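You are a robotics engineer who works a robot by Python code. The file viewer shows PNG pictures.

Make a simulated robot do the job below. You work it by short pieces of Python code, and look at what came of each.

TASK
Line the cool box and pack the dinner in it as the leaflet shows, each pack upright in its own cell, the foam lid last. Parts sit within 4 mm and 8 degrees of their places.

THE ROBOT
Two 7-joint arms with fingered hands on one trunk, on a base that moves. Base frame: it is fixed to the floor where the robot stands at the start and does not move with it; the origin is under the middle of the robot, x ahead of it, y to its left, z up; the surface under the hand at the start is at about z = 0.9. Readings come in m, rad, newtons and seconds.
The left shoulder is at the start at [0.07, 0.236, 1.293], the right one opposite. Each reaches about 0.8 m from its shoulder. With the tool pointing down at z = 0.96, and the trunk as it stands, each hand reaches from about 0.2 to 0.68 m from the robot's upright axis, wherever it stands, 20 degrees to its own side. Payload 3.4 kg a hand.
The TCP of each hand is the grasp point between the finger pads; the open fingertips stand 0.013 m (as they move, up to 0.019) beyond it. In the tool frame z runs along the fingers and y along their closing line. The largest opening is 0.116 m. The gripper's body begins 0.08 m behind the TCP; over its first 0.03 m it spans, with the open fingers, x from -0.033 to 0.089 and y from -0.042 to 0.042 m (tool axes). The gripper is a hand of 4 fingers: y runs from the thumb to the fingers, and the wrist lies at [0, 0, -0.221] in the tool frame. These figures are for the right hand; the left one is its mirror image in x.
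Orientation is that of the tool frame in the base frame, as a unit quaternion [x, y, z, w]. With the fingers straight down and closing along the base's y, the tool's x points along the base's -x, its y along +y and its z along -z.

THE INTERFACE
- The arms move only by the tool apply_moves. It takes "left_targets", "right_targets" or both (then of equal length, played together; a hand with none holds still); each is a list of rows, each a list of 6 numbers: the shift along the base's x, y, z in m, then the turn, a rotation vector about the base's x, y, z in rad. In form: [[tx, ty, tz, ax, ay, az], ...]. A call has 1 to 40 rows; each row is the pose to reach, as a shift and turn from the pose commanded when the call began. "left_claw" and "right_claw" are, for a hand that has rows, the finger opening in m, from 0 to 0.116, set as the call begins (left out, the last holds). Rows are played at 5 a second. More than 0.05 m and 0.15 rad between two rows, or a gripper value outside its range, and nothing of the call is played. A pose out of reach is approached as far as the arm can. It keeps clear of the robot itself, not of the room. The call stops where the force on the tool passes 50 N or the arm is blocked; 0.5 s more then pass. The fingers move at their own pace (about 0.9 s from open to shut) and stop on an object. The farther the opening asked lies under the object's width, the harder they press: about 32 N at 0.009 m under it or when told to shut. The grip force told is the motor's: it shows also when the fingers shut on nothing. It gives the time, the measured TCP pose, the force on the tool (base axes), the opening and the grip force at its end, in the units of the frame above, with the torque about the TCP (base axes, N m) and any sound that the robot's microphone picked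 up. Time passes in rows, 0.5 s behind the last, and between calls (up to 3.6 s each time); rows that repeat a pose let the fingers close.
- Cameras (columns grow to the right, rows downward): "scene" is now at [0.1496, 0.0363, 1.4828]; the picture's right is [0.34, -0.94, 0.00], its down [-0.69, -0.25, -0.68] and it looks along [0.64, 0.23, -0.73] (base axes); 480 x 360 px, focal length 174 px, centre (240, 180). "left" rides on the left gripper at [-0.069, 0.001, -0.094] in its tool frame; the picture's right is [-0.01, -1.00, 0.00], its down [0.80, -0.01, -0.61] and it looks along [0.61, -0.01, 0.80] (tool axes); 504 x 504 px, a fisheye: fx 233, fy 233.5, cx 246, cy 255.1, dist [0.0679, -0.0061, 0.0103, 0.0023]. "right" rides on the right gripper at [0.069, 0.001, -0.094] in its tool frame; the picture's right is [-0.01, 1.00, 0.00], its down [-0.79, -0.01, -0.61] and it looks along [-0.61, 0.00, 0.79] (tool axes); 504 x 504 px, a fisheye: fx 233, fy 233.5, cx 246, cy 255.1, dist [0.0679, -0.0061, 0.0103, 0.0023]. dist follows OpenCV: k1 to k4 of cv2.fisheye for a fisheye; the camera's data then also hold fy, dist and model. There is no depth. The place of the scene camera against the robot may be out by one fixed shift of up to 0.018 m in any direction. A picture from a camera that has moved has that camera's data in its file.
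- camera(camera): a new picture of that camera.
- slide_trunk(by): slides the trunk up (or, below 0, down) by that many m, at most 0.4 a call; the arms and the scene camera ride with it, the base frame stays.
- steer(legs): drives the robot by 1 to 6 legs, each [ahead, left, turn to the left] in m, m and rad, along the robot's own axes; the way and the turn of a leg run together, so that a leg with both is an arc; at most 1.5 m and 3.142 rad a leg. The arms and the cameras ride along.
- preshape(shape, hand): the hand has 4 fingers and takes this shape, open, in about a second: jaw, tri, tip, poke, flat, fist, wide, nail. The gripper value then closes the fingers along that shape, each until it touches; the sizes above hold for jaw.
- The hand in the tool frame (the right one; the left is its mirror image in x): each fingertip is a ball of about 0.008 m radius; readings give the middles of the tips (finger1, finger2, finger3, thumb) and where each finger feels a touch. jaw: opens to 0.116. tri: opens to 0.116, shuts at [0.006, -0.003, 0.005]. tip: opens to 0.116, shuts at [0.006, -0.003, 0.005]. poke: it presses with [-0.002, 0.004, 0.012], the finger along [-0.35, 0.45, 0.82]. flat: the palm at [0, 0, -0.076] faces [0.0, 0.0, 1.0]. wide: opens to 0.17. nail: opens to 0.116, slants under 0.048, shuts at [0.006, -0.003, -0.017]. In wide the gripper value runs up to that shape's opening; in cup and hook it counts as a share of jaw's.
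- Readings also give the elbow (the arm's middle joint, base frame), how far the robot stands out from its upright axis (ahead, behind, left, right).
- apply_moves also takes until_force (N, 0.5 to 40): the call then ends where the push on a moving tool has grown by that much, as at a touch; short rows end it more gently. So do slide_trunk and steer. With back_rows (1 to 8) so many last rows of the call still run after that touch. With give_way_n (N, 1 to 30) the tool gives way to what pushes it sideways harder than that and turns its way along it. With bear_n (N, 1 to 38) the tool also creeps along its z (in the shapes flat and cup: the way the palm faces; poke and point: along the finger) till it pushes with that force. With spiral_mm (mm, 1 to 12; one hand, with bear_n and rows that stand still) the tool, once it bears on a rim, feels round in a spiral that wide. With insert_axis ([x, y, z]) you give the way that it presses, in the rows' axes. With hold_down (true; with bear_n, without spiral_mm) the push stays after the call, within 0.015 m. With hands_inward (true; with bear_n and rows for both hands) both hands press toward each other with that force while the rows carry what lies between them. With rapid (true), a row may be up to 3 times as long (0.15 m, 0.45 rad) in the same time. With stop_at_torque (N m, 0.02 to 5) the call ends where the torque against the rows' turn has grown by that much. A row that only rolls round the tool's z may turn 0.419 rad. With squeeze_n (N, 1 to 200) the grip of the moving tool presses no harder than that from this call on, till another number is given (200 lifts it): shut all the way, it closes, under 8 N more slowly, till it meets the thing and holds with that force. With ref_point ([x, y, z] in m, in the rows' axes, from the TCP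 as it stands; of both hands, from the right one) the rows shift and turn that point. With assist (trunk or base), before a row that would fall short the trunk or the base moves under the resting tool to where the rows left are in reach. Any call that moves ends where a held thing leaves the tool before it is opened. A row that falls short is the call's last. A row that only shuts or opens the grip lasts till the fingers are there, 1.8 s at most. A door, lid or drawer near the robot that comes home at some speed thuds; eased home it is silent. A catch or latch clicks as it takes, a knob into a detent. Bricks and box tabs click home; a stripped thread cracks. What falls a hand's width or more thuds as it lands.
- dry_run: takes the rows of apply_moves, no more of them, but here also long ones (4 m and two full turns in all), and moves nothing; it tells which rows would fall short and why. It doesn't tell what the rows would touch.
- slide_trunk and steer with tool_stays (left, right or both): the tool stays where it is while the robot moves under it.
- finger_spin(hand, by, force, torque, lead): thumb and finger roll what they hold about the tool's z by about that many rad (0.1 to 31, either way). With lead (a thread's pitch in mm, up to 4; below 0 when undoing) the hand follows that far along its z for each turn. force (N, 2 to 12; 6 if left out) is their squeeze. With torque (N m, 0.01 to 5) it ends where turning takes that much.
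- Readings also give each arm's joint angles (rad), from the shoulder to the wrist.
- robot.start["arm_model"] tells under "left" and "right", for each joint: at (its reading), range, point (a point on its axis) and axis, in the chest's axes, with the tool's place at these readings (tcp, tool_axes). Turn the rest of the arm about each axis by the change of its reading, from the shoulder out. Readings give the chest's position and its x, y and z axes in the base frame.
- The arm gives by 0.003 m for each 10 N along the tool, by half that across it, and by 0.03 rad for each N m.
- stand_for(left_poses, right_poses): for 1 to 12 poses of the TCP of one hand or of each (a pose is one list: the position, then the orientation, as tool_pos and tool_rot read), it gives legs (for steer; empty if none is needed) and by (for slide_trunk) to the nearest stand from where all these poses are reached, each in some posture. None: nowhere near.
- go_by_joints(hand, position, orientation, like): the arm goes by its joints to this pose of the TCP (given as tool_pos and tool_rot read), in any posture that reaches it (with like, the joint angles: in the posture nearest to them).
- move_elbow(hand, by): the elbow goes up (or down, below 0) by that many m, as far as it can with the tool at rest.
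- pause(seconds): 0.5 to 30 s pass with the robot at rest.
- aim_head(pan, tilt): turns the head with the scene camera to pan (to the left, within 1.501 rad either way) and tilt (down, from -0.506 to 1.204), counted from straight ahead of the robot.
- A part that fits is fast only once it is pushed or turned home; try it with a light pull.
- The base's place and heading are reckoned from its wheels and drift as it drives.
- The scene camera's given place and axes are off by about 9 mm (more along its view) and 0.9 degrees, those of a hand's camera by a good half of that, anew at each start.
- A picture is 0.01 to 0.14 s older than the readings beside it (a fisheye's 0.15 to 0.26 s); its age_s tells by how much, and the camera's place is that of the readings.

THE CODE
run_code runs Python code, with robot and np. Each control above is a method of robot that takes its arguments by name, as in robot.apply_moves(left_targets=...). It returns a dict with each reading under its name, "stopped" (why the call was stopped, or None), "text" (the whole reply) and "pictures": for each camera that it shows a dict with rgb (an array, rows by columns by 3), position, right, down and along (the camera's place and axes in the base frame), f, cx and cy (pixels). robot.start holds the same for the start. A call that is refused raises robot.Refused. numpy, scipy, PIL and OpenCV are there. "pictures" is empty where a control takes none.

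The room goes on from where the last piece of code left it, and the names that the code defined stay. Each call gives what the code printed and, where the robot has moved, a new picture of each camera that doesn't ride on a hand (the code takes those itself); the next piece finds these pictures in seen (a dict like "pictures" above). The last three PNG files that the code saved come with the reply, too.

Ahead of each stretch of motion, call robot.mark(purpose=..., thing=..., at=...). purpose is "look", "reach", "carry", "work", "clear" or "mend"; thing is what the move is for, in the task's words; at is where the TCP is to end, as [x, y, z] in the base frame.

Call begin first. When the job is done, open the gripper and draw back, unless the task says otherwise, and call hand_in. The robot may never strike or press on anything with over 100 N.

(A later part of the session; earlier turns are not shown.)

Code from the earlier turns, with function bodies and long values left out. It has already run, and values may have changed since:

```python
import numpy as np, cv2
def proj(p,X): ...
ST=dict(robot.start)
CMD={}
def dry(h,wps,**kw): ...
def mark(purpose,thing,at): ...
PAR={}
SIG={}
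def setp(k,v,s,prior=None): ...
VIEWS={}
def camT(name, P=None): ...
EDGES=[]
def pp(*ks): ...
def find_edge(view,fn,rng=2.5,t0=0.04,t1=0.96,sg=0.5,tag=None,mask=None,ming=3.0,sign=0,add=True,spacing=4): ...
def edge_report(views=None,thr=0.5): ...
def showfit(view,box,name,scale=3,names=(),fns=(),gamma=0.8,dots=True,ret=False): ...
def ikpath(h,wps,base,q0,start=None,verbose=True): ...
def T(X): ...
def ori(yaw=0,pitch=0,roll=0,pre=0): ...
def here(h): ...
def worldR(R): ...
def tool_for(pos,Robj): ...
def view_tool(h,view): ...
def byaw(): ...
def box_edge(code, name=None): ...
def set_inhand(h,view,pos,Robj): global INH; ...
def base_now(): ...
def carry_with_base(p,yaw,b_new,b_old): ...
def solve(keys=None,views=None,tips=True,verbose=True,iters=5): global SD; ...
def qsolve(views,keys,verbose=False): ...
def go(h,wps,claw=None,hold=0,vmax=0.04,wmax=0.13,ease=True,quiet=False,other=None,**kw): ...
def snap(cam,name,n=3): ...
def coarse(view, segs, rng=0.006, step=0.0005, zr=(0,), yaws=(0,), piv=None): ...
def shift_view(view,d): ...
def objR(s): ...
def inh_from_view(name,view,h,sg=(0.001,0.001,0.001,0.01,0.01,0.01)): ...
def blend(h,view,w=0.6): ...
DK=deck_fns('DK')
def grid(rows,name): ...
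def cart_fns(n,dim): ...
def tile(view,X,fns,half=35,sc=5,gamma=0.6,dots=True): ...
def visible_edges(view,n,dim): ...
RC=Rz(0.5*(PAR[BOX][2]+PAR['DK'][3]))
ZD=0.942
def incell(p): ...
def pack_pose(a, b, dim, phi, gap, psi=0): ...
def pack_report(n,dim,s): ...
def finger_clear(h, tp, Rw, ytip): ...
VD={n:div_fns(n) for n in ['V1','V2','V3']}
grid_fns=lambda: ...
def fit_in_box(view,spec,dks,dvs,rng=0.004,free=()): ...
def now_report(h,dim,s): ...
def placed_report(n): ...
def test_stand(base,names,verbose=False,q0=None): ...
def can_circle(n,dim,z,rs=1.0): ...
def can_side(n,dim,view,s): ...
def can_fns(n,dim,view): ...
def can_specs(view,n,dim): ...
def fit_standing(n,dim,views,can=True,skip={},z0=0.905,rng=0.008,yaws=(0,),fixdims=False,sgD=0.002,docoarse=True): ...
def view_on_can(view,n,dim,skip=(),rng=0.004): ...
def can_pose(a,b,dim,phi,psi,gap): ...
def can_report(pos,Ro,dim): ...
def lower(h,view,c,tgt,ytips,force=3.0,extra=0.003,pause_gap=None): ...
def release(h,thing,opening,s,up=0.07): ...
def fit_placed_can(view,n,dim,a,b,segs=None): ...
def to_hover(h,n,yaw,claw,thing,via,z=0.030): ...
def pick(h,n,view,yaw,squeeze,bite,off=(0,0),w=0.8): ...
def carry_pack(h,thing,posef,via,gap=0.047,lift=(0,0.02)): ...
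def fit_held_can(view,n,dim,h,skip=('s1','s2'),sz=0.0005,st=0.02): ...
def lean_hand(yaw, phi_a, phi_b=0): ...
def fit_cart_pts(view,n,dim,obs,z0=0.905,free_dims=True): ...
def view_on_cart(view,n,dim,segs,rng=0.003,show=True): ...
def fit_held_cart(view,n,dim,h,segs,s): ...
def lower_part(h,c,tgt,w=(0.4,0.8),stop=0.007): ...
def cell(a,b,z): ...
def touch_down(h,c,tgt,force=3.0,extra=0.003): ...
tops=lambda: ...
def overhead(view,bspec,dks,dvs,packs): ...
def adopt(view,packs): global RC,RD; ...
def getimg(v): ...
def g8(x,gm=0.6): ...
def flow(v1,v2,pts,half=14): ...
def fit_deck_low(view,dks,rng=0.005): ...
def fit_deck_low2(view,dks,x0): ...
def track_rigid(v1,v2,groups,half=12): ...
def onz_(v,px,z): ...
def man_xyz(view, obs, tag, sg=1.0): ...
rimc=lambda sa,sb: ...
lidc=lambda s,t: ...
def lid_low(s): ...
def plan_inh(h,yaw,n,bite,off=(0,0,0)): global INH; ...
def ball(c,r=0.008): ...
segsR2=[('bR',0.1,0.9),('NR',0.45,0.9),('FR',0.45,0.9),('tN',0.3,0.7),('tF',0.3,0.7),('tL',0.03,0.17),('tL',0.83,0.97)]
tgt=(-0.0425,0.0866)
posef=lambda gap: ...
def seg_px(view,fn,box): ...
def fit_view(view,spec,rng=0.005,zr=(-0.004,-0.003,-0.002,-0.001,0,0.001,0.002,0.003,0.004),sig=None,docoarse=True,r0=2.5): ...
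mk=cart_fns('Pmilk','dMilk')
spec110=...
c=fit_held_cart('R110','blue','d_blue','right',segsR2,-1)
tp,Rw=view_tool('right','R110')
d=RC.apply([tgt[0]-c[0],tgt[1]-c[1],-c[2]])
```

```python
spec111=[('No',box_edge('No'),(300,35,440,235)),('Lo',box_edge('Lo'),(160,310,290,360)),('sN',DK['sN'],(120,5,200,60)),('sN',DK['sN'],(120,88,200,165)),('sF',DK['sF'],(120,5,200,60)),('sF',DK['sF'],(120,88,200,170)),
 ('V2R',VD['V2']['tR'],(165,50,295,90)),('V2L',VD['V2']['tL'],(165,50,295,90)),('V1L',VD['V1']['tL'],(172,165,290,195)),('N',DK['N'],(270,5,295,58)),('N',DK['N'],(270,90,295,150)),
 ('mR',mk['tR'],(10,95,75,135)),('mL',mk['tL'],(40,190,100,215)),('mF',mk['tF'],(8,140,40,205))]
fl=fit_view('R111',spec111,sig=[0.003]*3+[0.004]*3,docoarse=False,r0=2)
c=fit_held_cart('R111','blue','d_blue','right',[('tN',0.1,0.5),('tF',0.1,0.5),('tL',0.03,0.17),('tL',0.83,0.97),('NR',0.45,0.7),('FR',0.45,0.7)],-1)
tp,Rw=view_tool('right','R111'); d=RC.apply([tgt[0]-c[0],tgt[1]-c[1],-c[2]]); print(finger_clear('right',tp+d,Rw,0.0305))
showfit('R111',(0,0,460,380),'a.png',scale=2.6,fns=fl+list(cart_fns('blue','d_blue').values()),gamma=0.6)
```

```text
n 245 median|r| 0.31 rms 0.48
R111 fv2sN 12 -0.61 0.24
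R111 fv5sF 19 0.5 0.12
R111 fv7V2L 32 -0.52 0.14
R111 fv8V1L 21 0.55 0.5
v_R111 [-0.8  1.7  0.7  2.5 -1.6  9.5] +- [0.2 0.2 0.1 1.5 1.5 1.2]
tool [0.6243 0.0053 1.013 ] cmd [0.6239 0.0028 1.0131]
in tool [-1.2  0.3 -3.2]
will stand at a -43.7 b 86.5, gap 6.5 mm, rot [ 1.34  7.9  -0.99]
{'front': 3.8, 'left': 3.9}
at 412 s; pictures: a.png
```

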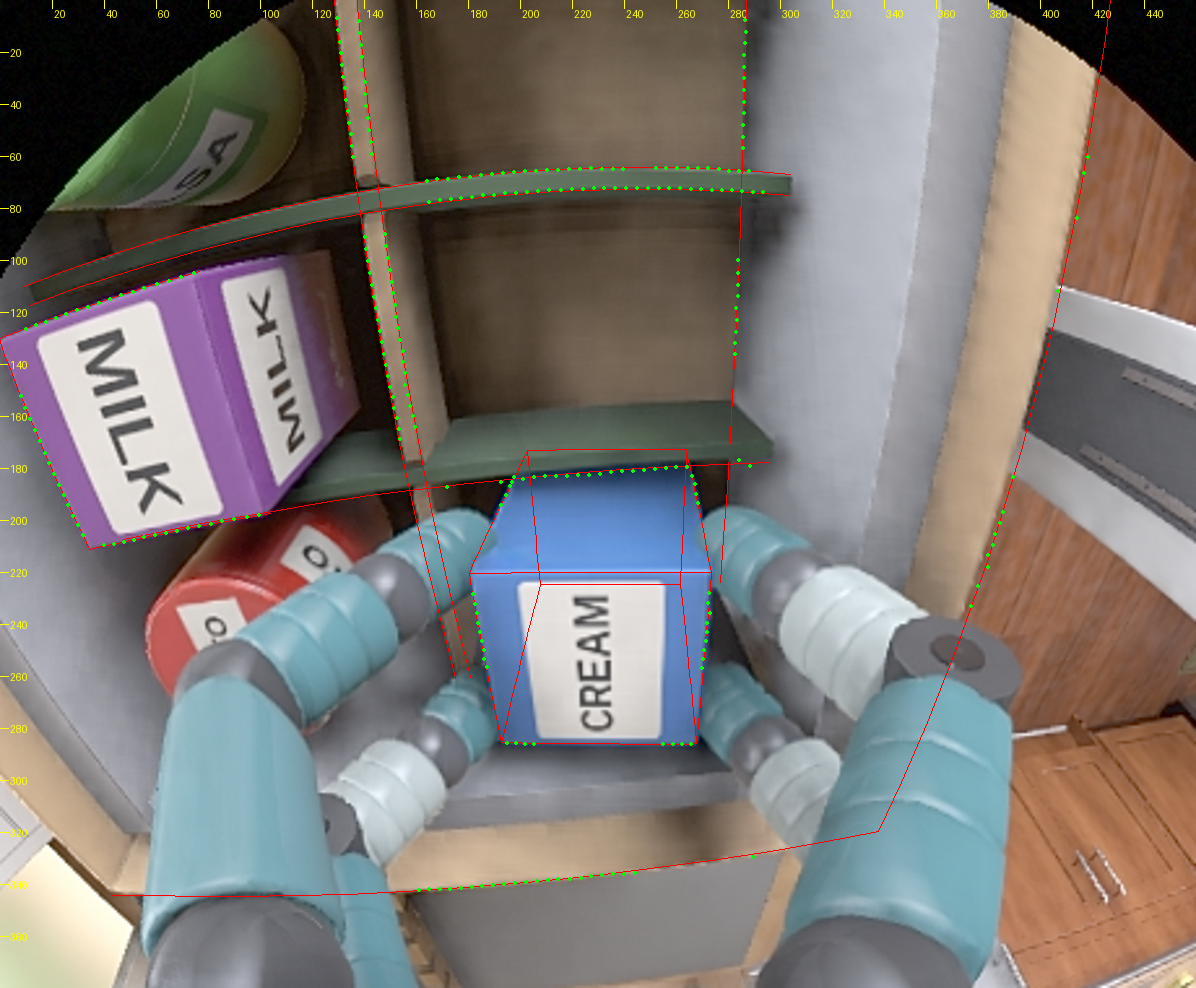

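```python
r=touch_down('right',c,(-0.0425,0.0870))
snap('right','R112'); PAR['v_R112']=PAR['v_R111'].copy()
fl=fit_view('R112',spec111,sig=[0.003]*3+[0.004]*3,docoarse=False,r0=2)
c=fit_held_cart('R112','blue','d_blue','right',[('tN',0.1,0.5),('tF',0.1,0.5),('tL',0.03,0.17),('tL',0.83,0.97)],-1)
tp,Rw=view_tool('right','R112'); print(finger_clear('right',tp,Rw,0.0305))
showfit('R112',(0,0,460,380),'a.png',scale=2.6,fns=fl+list(cart_fns('blue','d_blue').values()),gamma=0.6)
```

```text
right err mm [-1.   2.   4.3] deg [-0.39  0.02 -0.08]
t 414.1 stopped: stopped in row 8 (right hand): the force on the tool changed by as much as 
right T [0.6241 0.0053 1.008 ] F [ 0.1 -0.4 -0.2] M [-0.05 -0.01 -0.01] open 0.0378 grip 14.1 q [ 1.48 -0.17 -1.55  1.08 -1.54  1.61  0.95]
went down [-1.1 -0.5  5.1] of 6.5
R112 tool [0.6244 0.0057 1.0078] vs cmd mm [-0.6  2.4 -0.2] deg [-0.59  0.03 -0.08]
n 246 median|r| 0.41 rms 0.59
R112 fv1Lo 18 -0.21 0.72
R112 fv4sF 12 0.61 0.1
R112 fv5sF 19 0.61 0.08
R112 fv10N 5 -0.75 0.14
R112 fv13mF 10 -0.76 0.04
v_R112 [-4.3  1.4 -0.7 -6.1 17.6 22.6] +- [0.2 0.2 0.1 1.6 1.6 1.2]
tool [0.6268 0.007  1.0091] cmd [0.6251 0.0033 1.008 ]
in tool [-1.4  0.3 -3. ]
will stand at a -42.1 b 88.8, gap 2.2 mm, rot [ 1.82  8.84 -1.2 ]
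{'front': 6.8, 'left': 2.4}
at 414 s; pictures: scene, a.png
```

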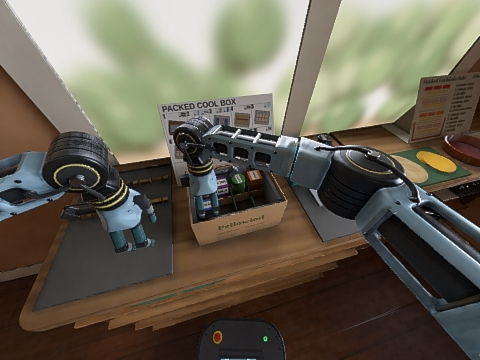

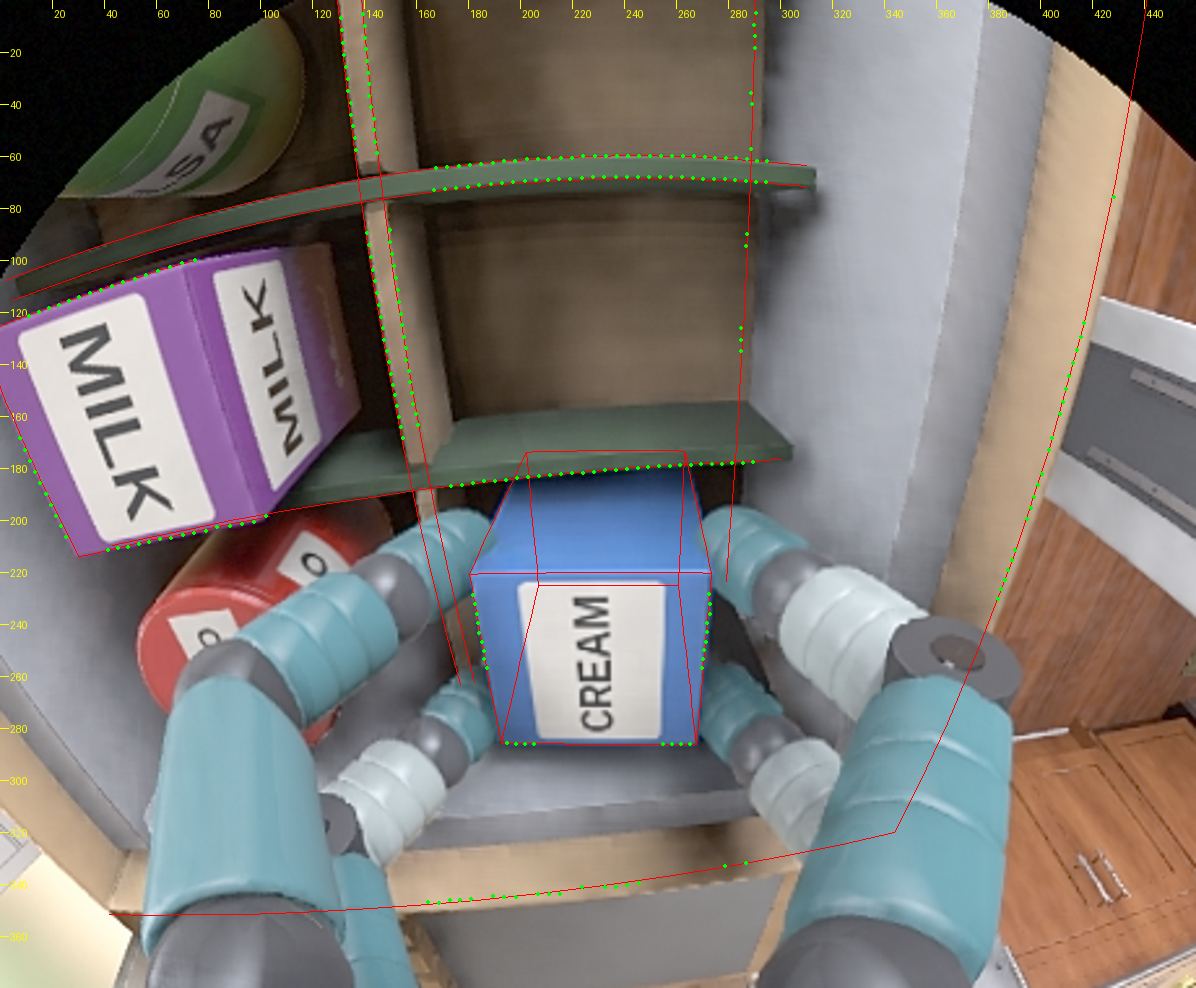

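```python
PAR['v_R112']=PAR['v_R111'].copy()
fl=fit_view('R112',spec111,rng=0.003,zr=(-0.001,0,0.001),sig=[0.003]*3+[0.004]*3,docoarse=True,r0=2)
c=fit_held_cart('R112','blue','d_blue','right',[('tN',0.1,0.5),('tF',0.1,0.5),('tL',0.03,0.17),('tL',0.83,0.97)],-1)
tp,Rw=view_tool('right','R112'); print(finger_clear('right',tp,Rw,0.0305))
showfit('R112',(0,0,460,380),'a.png',scale=2.6,fns=fl+list(cart_fns('blue','d_blue').values()),gamma=0.6)
```

```text
coarse [-1.  0.  1.]
n 288 median|r| 0.38 rms 0.74
R112 blue_tF1 9 0.51 0.13
R112 blue_tL2 4 -1.33 0.09
R112 fv2sN 13 -0.7 0.22
R112 fv6V2R 32 0.51 0.16
R112 fv9N 13 0.64 0.14
R112 fv10N 6 0.81 0.31
R112 fv13mF 10 -1.35 0.09
v_R112 [ -2.9  -0.3  -0.2 -14.7   5.9  10.6] +- [0.2 0.2 0.1 1.4 1.7 0.9]
tool [0.6267 0.0068 1.0085] cmd [0.6251 0.0033 1.008 ]
in tool [-1.4  0.3 -3. ]
will stand at a -41.2 b 89.2, gap 1.8 mm, rot [ 2.31  7.88 -1.12]
{'front': 5.8, 'left': 2.6}
at 414 s; pictures: a.png
```

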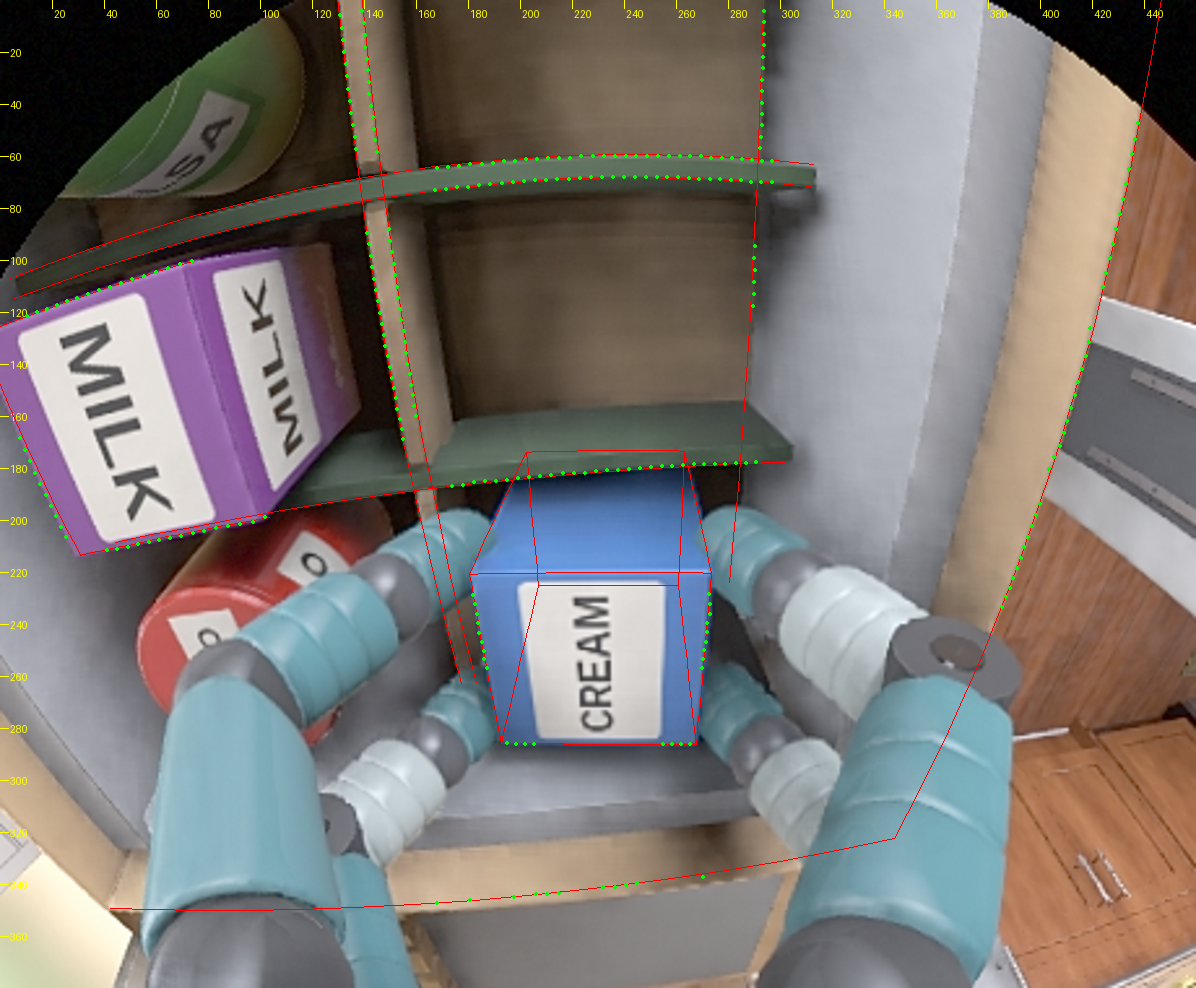

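```python
r=release('right','cream carton',0.046,-1,up=0.075)
snap('right','R113'); PAR['v_R113']=PAR['v_R110'].copy()*np.array([1,1,1,0.5,0.5,0.5])
setp('Pblue',list(cell(-0.0425,0.088,ZD+0.0004+PAR['d_blue'][2]))+[np.radians(byaw()),0,0],[0.004,0.004,0.0004,0.05,1e-4,1e-4])
showfit('R113',(0,0,460,380),'a.png',scale=3.2,fns=grid_fns()+[box_edge(s+'o') for s in 'NFLR']+tops()+list(cart_fns('Pblue','d_blue').values()),gamma=0.6,dots=False)
```

```text
right err mm [-3.1  1.9 -3.4] deg [-0.31  0.09 -0.24]
t 417.4 stopped: no
right T [0.6219 0.0053 1.0796] F [-0.1  0.4 -0.2] M [ 0.01 -0.01 -0.01] open 0.0456 grip 0.0 q [ 1.6  -0.16 -1.46  1.09 -1.46  1.72  0.97]
R113 tool [0.6225 0.0044 1.08  ] vs cmd mm [-2.5  1.  -3. ] deg [-0.49 -0.   -0.11]
at 417 s; pictures: scene, a.png
```

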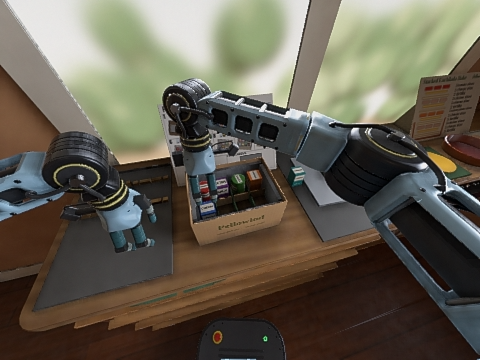

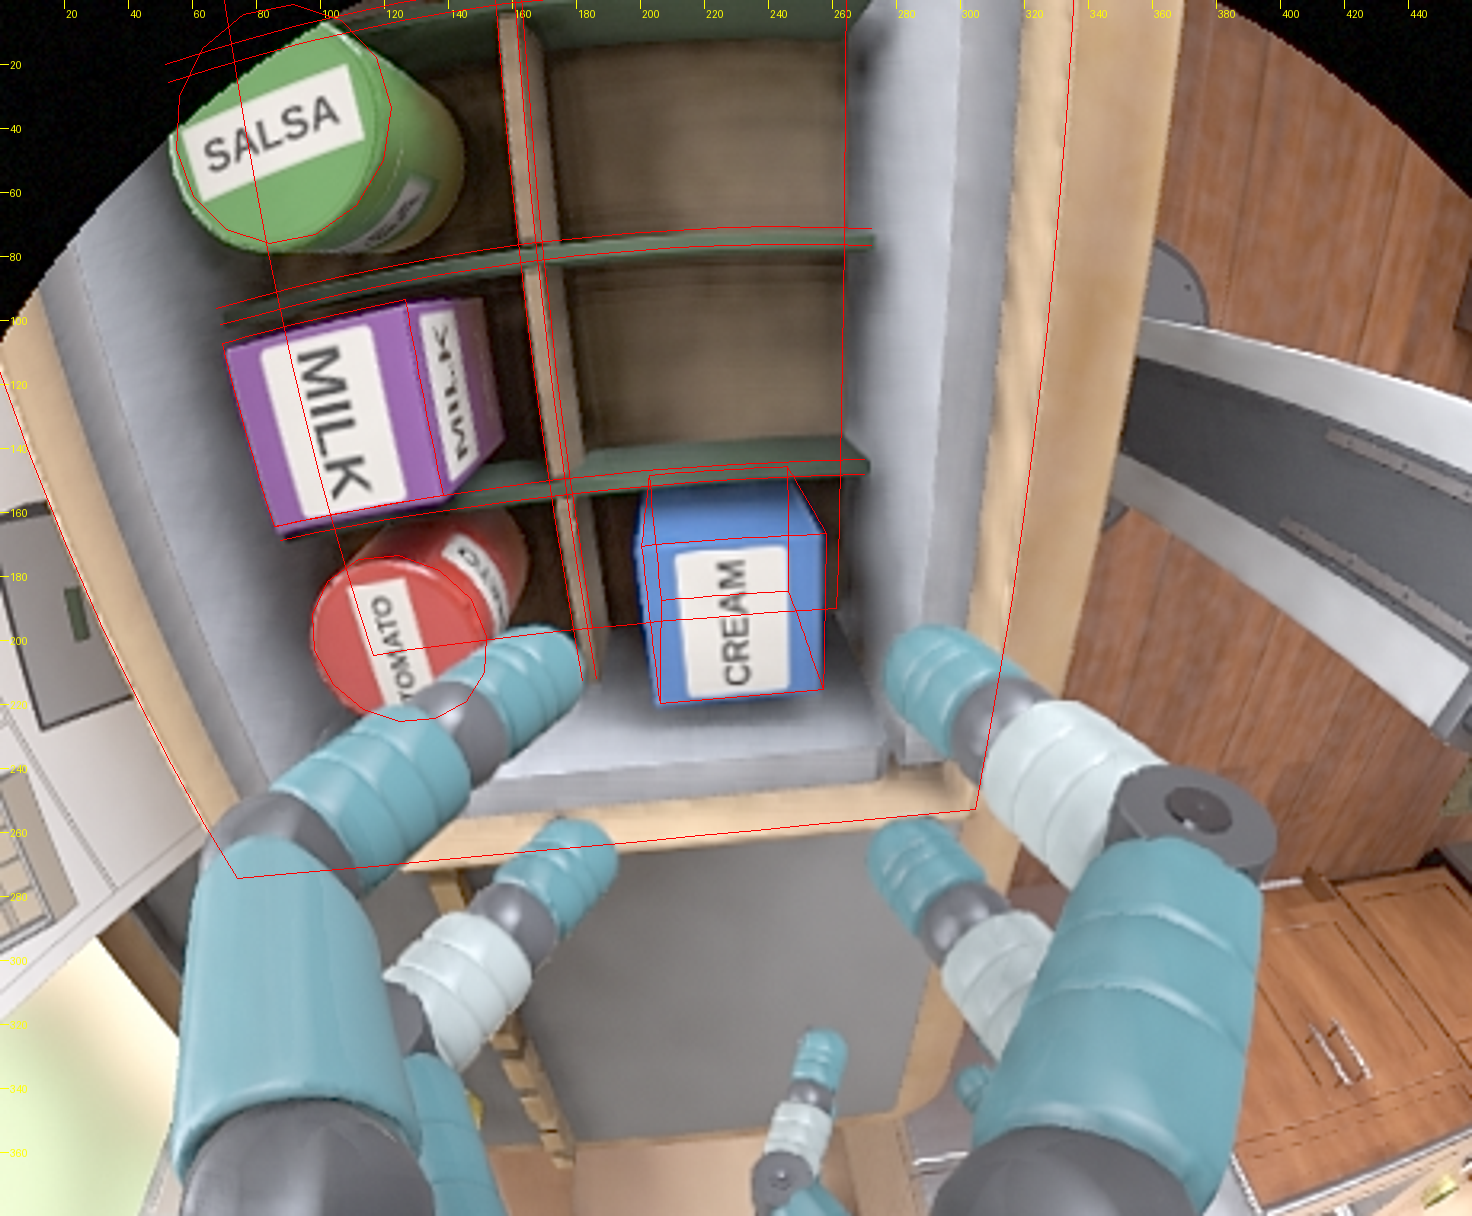

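```python
spec113=[('No',box_edge('No'),(300,5,400,205)),('Fo',box_edge('Fo'),(3,120,60,255)),('Lo',box_edge('Lo'),(196,240,270,280)),('sN',DK['sN'],(140,12,200,68)),('sN',DK['sN'],(140,88,200,140)),('sF',DK['sF'],(140,12,200,68)),('sF',DK['sF'],(140,88,200,142)),('sF',DK['sF'],(140,160,200,192)),
 ('V2R',VD['V2']['tR'],(180,50,265,90)),('V2L',VD['V2']['tL'],(180,50,265,90)),('V1L',VD['V1']['tL'],(182,140,265,170)),('N',DK['N'],(250,15,290,62)),('N',DK['N'],(250,85,290,132)),
 ('mF',mk['tF'],(50,112,90,160)),('mR',mk['tR'],(75,90,122,115)),('mL',mk['tL'],(90,150,135,180))]
fl=fit_view('R113',spec113,rng=0.003,zr=(-0.002,-0.001,0,0.001,0.002),sig=[0.003]*3+[0.004]*3)
fb=cart_fns('Pblue','d_blue')
def fit_placed_cart(view,n,dim,segs,rng=0.003):
    f=cart_fns(n,dim); d=coarse(view,[(f[k],a,b) for k,a,b in segs],rng=rng,step=0.0003); PAR[n]=PAR[n]+np.r_[d,0,0,0]
    for it in range(2):
        for i,(k,a,b) in enumerate(segs): find_edge(view,f[k],t0=a,t1=b,tag=n+'_'+k+str(i),rng=1.5,ming=2,spacing=3)
        solve(keys=[n],views=[view],tips=False,verbose=False)
    placed_report(n)
fit_placed_cart('R113','Pblue','d_blue',[('tN',0.1,0.9),('tF',0.1,0.9),('tL',0.02,0.17),('tL',0.83,0.98),('tR',0.02,0.17),('tR',0.83,0.98)])
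showfit('R113',(140,100,320,280),'a.png',scale=6,fns=fl+list(fb.values()),gamma=0.6)
```

```text
coarse [-0.5  1.   1. ]
n 242 median|r| 0.26 rms 0.54
R113 fv2Lo 18 0.73 0.3
R113 fv10V1L 20 -1.14 0.15
v_R113 [-1.9  0.6  1.1  0.5 -2.3  8.3] +- [0.4 0.4 0.3 2.4 1.8 1.6]
tool [0.6245 0.0056 1.0792] cmd [0.6251 0.0033 1.083 ]
Pblue cell frame [-40.4  86.6  66.1] box [ -40.2   87.6 1008.1] deck [-40.6  85.6  65.6] yaw 0.3
at 417 s; pictures: a.png
```

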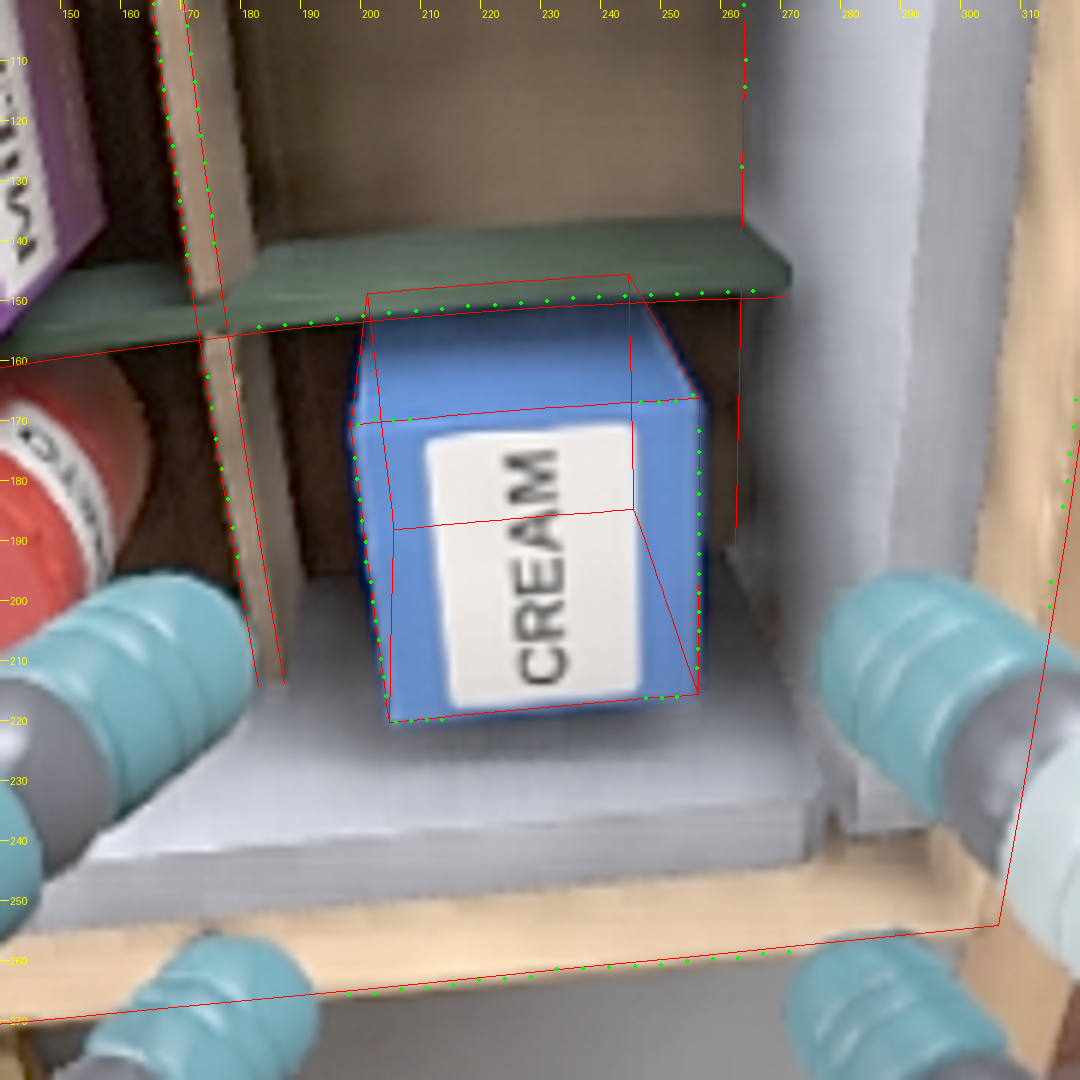

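```python
bn=base_now(); R1goal=np.array([0.168,-0.335,45.0])
pp_,yw=carry_with_base(np.array([0.7345,-0.350,1.075]),92.5,R1goal,np.array(bn[:3])); print(pp_,yw)
wp=[(np.array([0.60,-0.12,1.10]),ori(85),0.045),(np.array([0.53,-0.36,1.09]),ori(55),0.048),(pp_,ori(yw),0.04)]
d=dry('right',wp)
ikpath('right',[('a',w[0],w[1]) for w in wp],bn,ST['right_joint angles']);
```

```text
[ 0.45232963 -0.5013211   1.075     ] 33.130628578987356
14 rows: every row is in reach
right fingertips at the last pose, as now bent (base frame): [[0.545, -0.309, 1.07], [0.568, -0.279, 1.069], [0.618, -0.316, 1.07], [0.595, -0.347, 1.07]]
  a        err 0.0000 worst 0.0001 reach 0.443 [ 1.63  0.29 -1.45  1.6  -1.51  1.71  1.15] elbow [ 0.44 -0.36  1.28]
  a        err 0.0001 worst 0.0001 reach 0.368 [ 1.58  1.09 -1.42  1.97 -1.5   1.72  1.24] elbow [ 0.29 -0.51  1.26]
  a        err 0.0001 worst 0.0001 reach 0.369 [ 1.55  1.54 -1.43  1.96 -1.53  1.68  1.17] elbow [ 0.17 -0.53  1.26]
at 417 s; pictures: scene
```

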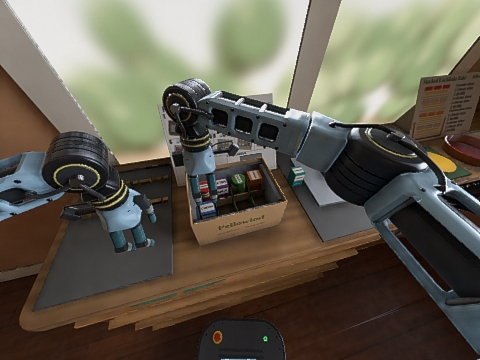

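```python
mark('clear','cream carton',pp_)
r=go('right',wp,claw=0.054)
setp('d_corn',PAR['d_red'].copy(),[0.0005]*3); print(PAR['d_red'],PAR['d_green'])
setp('corn',[0.816,0.399,0.905+PAR['d_red'][2],0,0,0],[0.005,0.005,0.002,1e-4,1e-4,1e-4])
r=to_hover('left','corn',90,0.046,'corn can',via=[],z=0.034)
snap('left','L114')
grid([[tile('L114',PAR['corn'][:3]-[0,0,0.01],list(can_fns('corn','d_corn','L114').values()),110,5,0.7)]],'a.png')
```

```text
right err mm [ 2.8  0.6 -2.2] deg [-0.13  0.1  -0.2 ]
t 421.6 stopped: no
right T [ 0.4551 -0.5007  1.0728] F [ 0.1 -0.5  0.6] M [ 0.   -0.02  0.  ] open 0.0535 grip 0.2 q [ 1.48  1.57 -1.36  1.98 -1.53  1.68  1.16]
[0.04655679 0.04655679 0.06102311] [0.04665433 0.04665433 0.06166691]
13 rows: every row is in reach
left fingertips at the last pose, as now bent (base frame): [[0.58, 0.664, 0.996], [0.593, 0.628, 0.995], [0.651, 0.649, 0.995], [0.638, 0.685, 0.996]]
left err mm [0.6 1.8 0.6] deg [ 0.16 -0.03  0.07]
t 425.3 stopped: no
left T [0.8166 0.4008 1.0006] F [-0.3  0.3  0.2] M [-0.01  0.03  0.01] open 0.0464 grip 0.1 q [ 1.24  1.05 -1.11  0.89 -1.81  1.6   0.05]
L114 tool [0.8167 0.4006 1.0004] vs cmd mm [0.7 1.6 0.3] deg [ 0.23 -0.11 -0.05]
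at 425 s; pictures: scene, a.png
```

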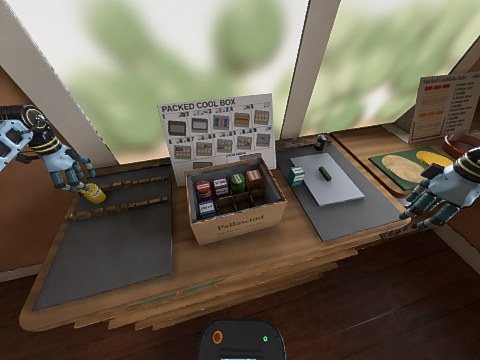

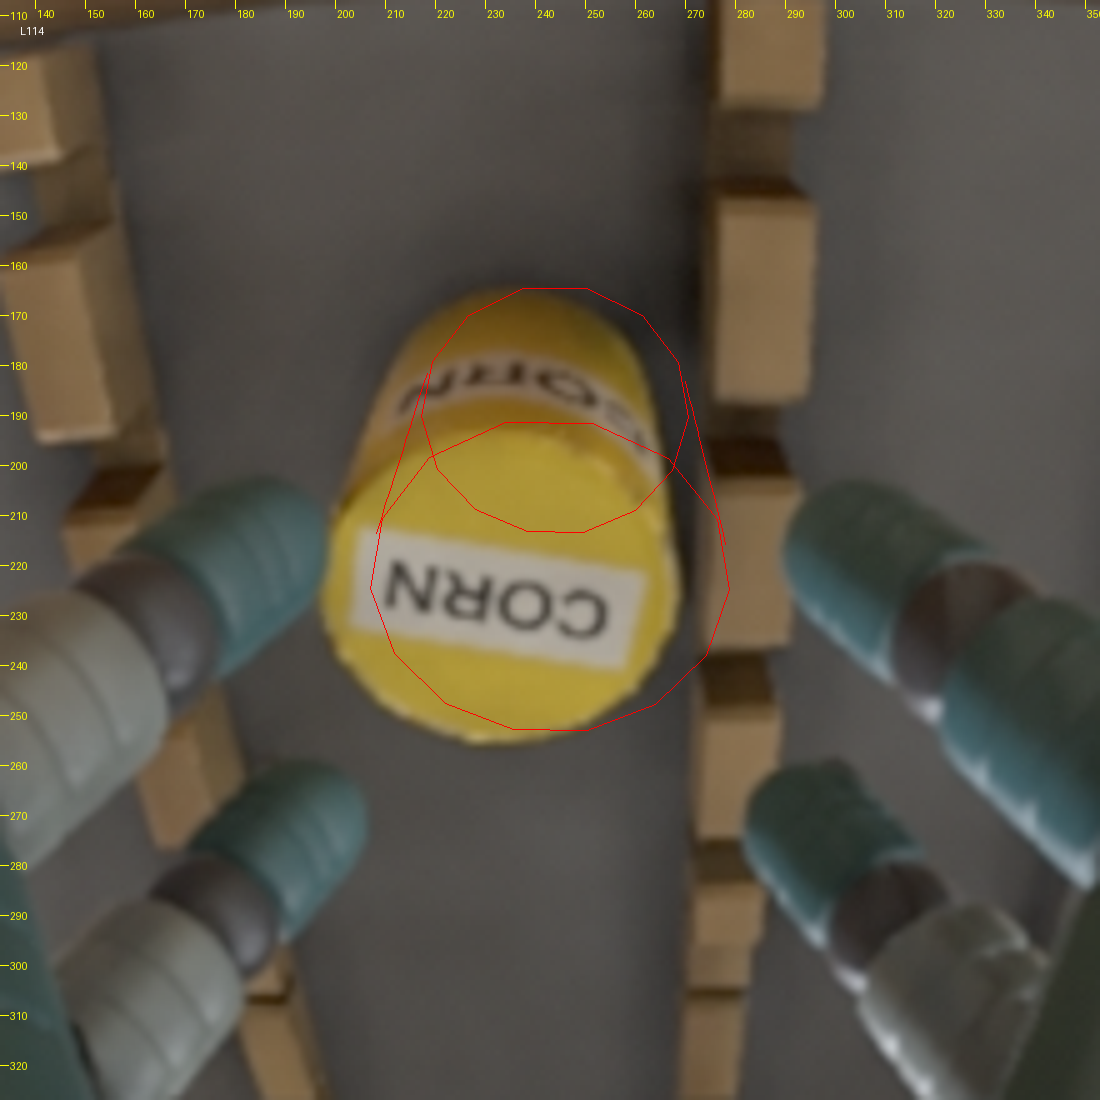

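```python
fit_standing('corn','d_corn',['L114'],can=True,rng=0.009,sgD=0.0006)
tp,Rw=view_tool('left','L114'); print((1000*Rw.inv().apply(PAR['corn'][:3]-tp)).round(1))
grid([[tile('L114',PAR['corn'][:3]-[0,0,0.01],list(can_fns('corn','d_corn','L114').values()),70,7,0.7)]],'a.png')
```

```text
corn [809.2 398.  966.2] yaw -0.0 dims [46.8 46.8 61.2] res 0.33
[ 2.8  7.6 34.1]
at 425 s; pictures: a.png
```

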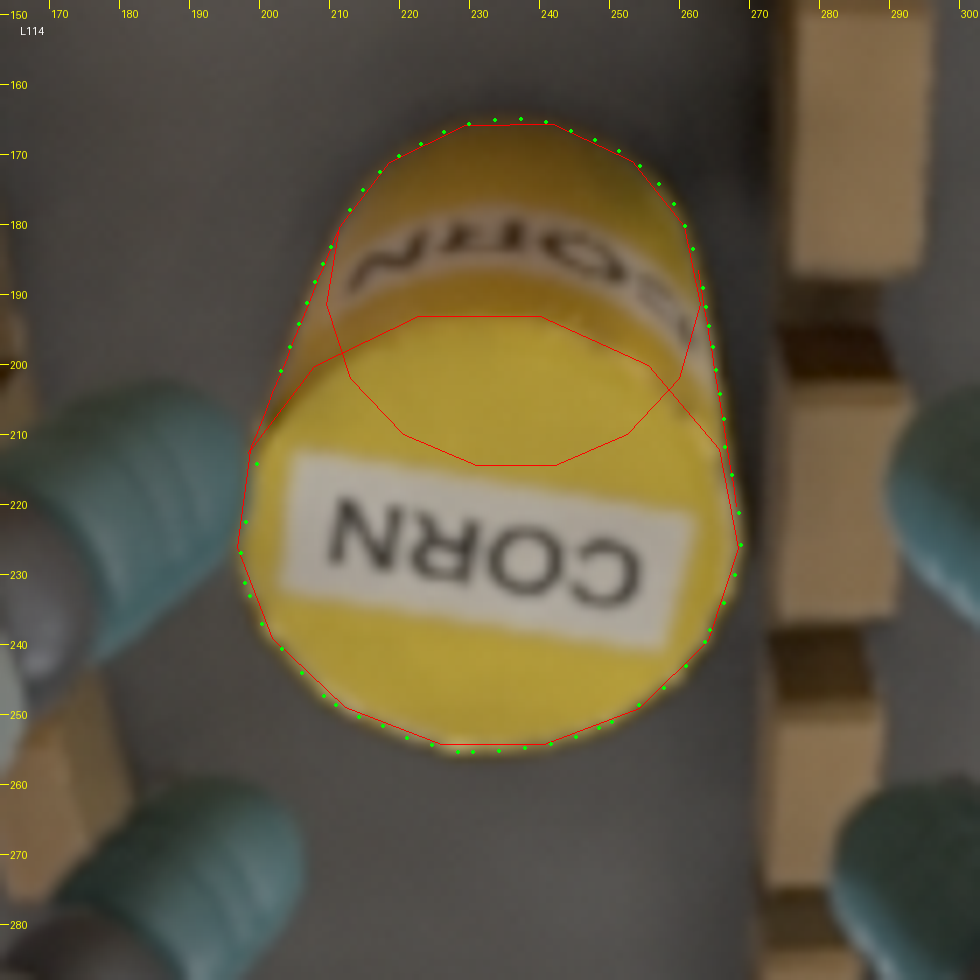

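```python
plan_inh('left',90,'corn',0.0075)
for phi in (6,6.5,7.5):
    pos,Ro=can_pose(-0.043,0.029,'d_corn',phi,0,0.0005); tp,Rb=tool_for(pos,Ro)
    print(phi,finger_clear('left',tp,worldR(Rb),0.021),finger_clear('left',tp,worldR(Rb),0.027))
blend('left','L114',0.8)
g=np.r_[PAR['corn'][:2],PAR['corn'][2]-0.008+0.005]; Rg=ori(90)
mark('reach','corn can',g)
r=go('left',[(g+[0,0,0.022],Rg,0.007),(g,Rg,0.006)],hold=1)
snap('left','L115')
view_on_can('L115','corn','d_corn')
```

```text
6 {'front': 4.6} {'front': 1.2}
6.5 {'front': 5.5} {'front': 2.0}
7.5 {'front': 7.2} {'front': 3.6}
left err mm [ 0.1 -2.2 -0.4] deg [-0.29  0.22  0.07]
t 427.5 stopped: no
left T [0.8093 0.3958 0.9628] F [ 0.4  0.1 -0.3] M [0.01 0.04 0.04] open 0.0464 grip 0.1 q [ 1.15  1.06 -1.11  0.93 -1.78  1.52  0.07]
L115 tool [0.8094 0.3958 0.9627] vs cmd mm [ 0.2 -2.2 -0.5] deg [-0.38  0.16 -0.02]
n 85 median|r| 0.21 rms 0.43
tool [0.8088 0.3965 0.9627] cmd [0.8092 0.398  0.9632] in tool [-1.5 -0.4 -3.5]
at 427 s; pictures: scene, a.png
```

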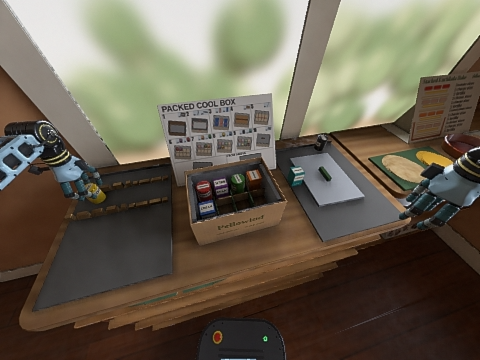

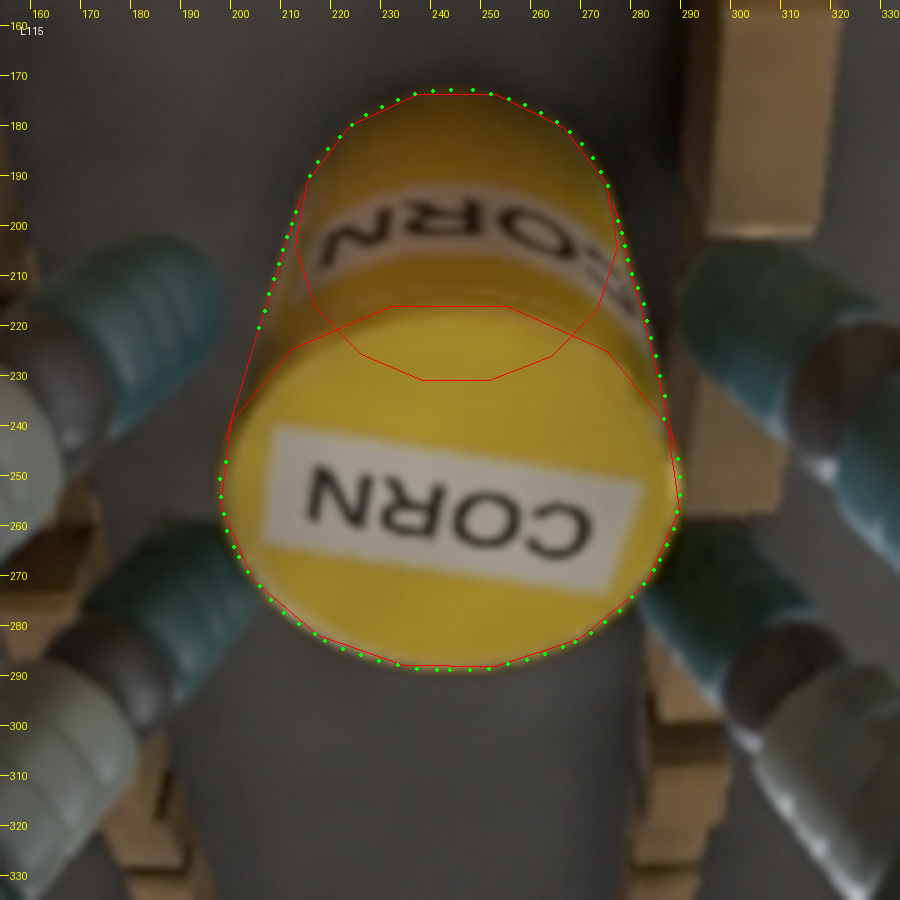

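```python
p,R=here('left')
r=go('left',[(p+[0,0.0005,0.0005],R)],claw=0.0,hold=6,squeeze_n=14); print(ST['left_touch'],ST['left_fingertips'])
snap('left','L116'); PAR['v_L116']=PAR['v_L115'].copy()
c0=PAR['corn'].copy(); setp('corn',c0,[0.003,0.003,0.0003,1e-4,0.01,0.01])
for it in range(2):
    for k,(f,a,b) in can_specs('L116','corn','d_corn').items():
        if k not in ('s1','s2'): find_edge('L116',f,t0=a,t1=b,tag='corn_'+k,rng=3.5-1.5*it,ming=2,spacing=3)
    solve(keys=['corn'],views=['L116'],tips=False,verbose=False)
print((1000*(PAR['corn']-c0)).round(1))
set_inhand('left','L116',PAR['corn'][:3],objR(PAR['corn']))
grid([[tile('L116',PAR['corn'][:3]-[0,0,0.01],list(can_fns('corn','d_corn','L116').values()),85,5,0.7)]],'a.png')
```

```text
left err mm [ 0.3 -2.4 -1.4] deg [-0.29  0.22 -0.09]
t 430.0 stopped: no
left T [0.8095 0.396  0.9623] F [ 0.1 -1.   0.2] M [ 0.01  0.02 -0.01] open 0.0309 grip 11.4 q [ 1.15  1.06 -1.11  0.92 -1.78  1.52  0.07]
[[-0.0156, 0.0192, 0.0038], [0.0146, 0.0121, 0.0045], [0.0152, -0.0143, 0.0032], [-0.0163, -0.0193, 0.0038]] [[-0.0187, 0.0238, 0.0041], [0.0193, 0.0159, 0.0039], [0.019, -0.0164, 0.0042], [-0.0182, -0.0243, 0.0038]]
L116 tool [0.8096 0.396  0.9623] vs cmd mm [ 0.4 -2.5 -1.5] deg [-0.36  0.14 -0.03]
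[ 0.3  0.8 -0.1 -0.  -0.1 -1.1]
tool [0.8091 0.3966 0.9623] in hand [-2.1 -0.4 -3.8]
at 430 s; pictures: scene, a.png
```

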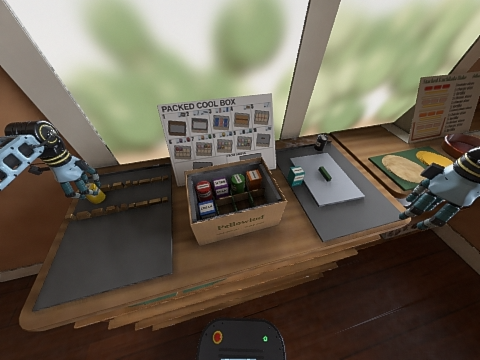

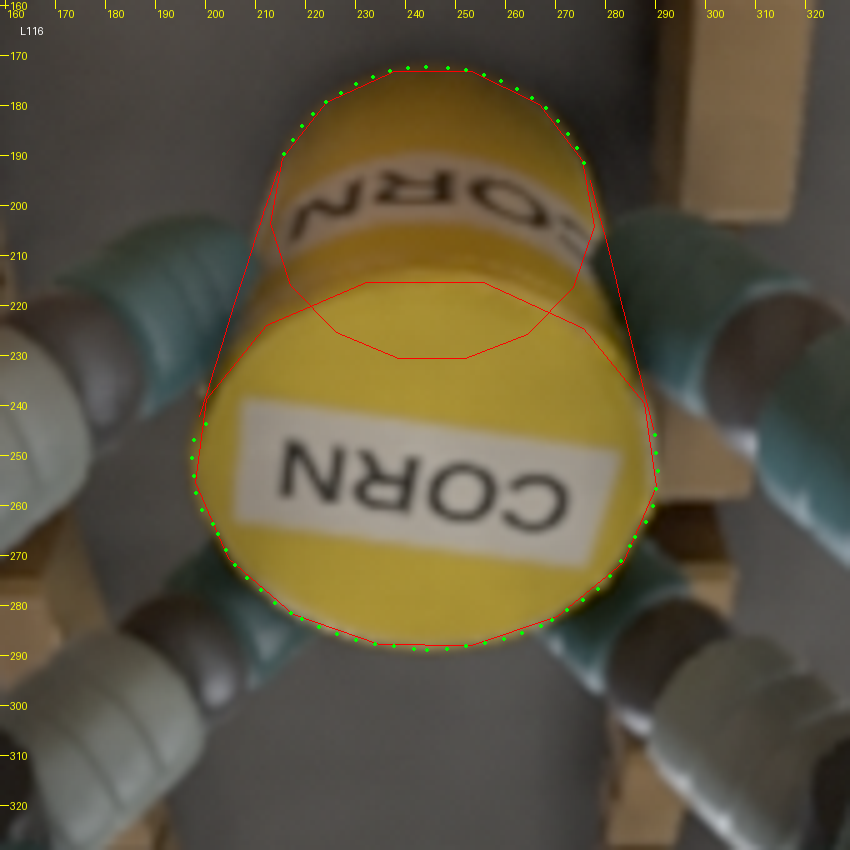

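```python
p,R=here('left'); p=T(CMD['left'][0])
g=p+[0,0.0036,0.0008]
mark('mend','corn can',g)
go('left',[(p,R)],claw=0.044,hold=1,quiet=True)
r=go('left',[(g,R,0.002)],hold=0)
snap('left','L117'); PAR['v_L117']=PAR['v_L115'].copy()
view_on_can('L117','corn','d_corn')
```

```text
left err mm [0.5 1.3 1.9] deg [-0.06 -0.16  0.03]
t 432.1 stopped: no
left T [0.8096 0.4015 0.965 ] F [ 0.3 -0.1 -0.3] M [-0.04  0.04 -0.01] open 0.0438 grip 0.1 q [ 1.16  1.06 -1.11  0.91 -1.78  1.52  0.05]
L117 tool [0.81   0.4012 0.9647] vs cmd mm [0.9 0.9 1.6] deg [-0.   -0.01 -0.12]
n 82 median|r| 0.26 rms 0.56
tool [0.8091 0.3987 0.9635] cmd [0.8091 0.4002 0.9631] in tool [-0.  -0.4 -2.6]
at 432 s; pictures: scene, a.png
```

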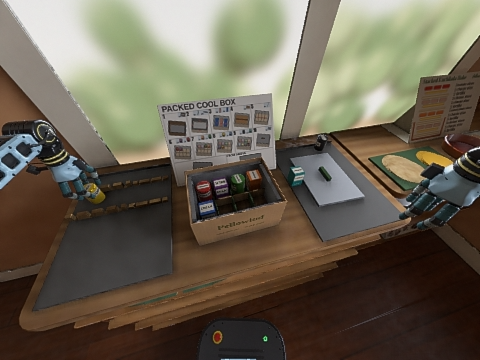

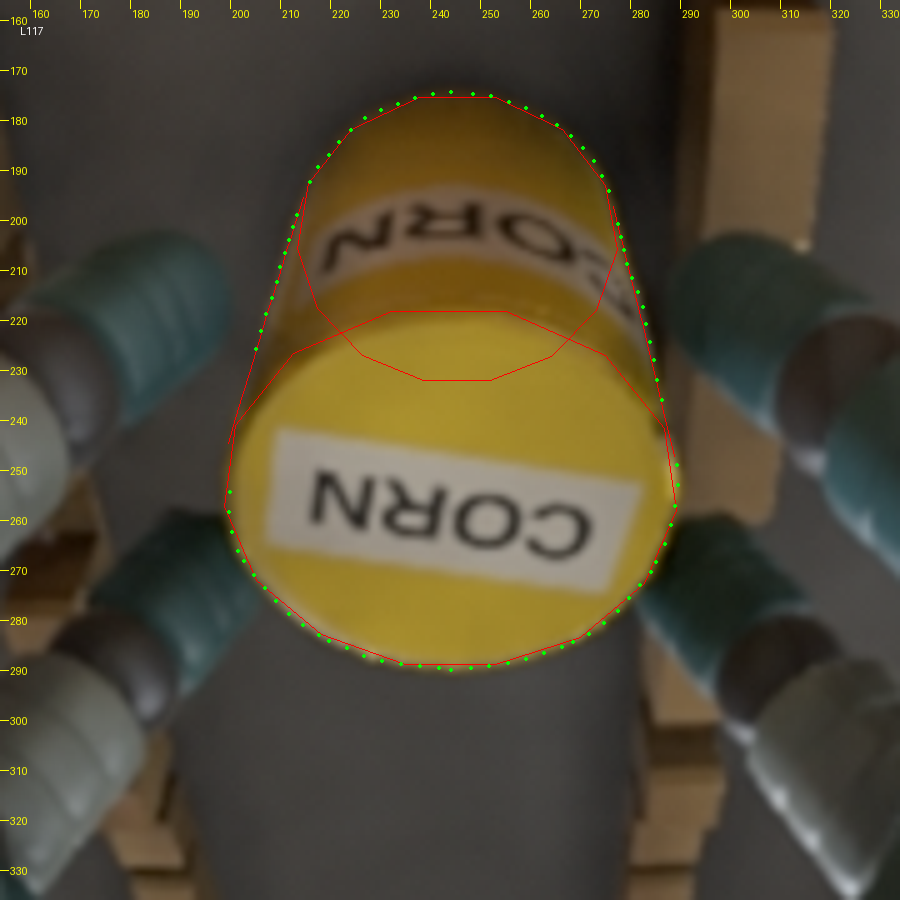

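```python
p,R=here('left')
go('left',[(p+[0,0.0017,-0.0008],R)],quiet=True)
snap('left','L118'); PAR['v_L118']=PAR['v_L117'].copy()
view_on_can('L118','corn','d_corn')
```

```text
L118 tool [0.8098 0.4019 0.9634] vs cmd mm [ 0.7 -0.   1.1] deg [ 0.06 -0.    0.03]
n 83 median|r| 0.23 rms 0.68
tool [0.8091 0.4003 0.9636] cmd [0.8091 0.4019 0.9623] in tool [ 1.5 -0.4 -2.6]
at 433 s; pictures: scene, a.png
```

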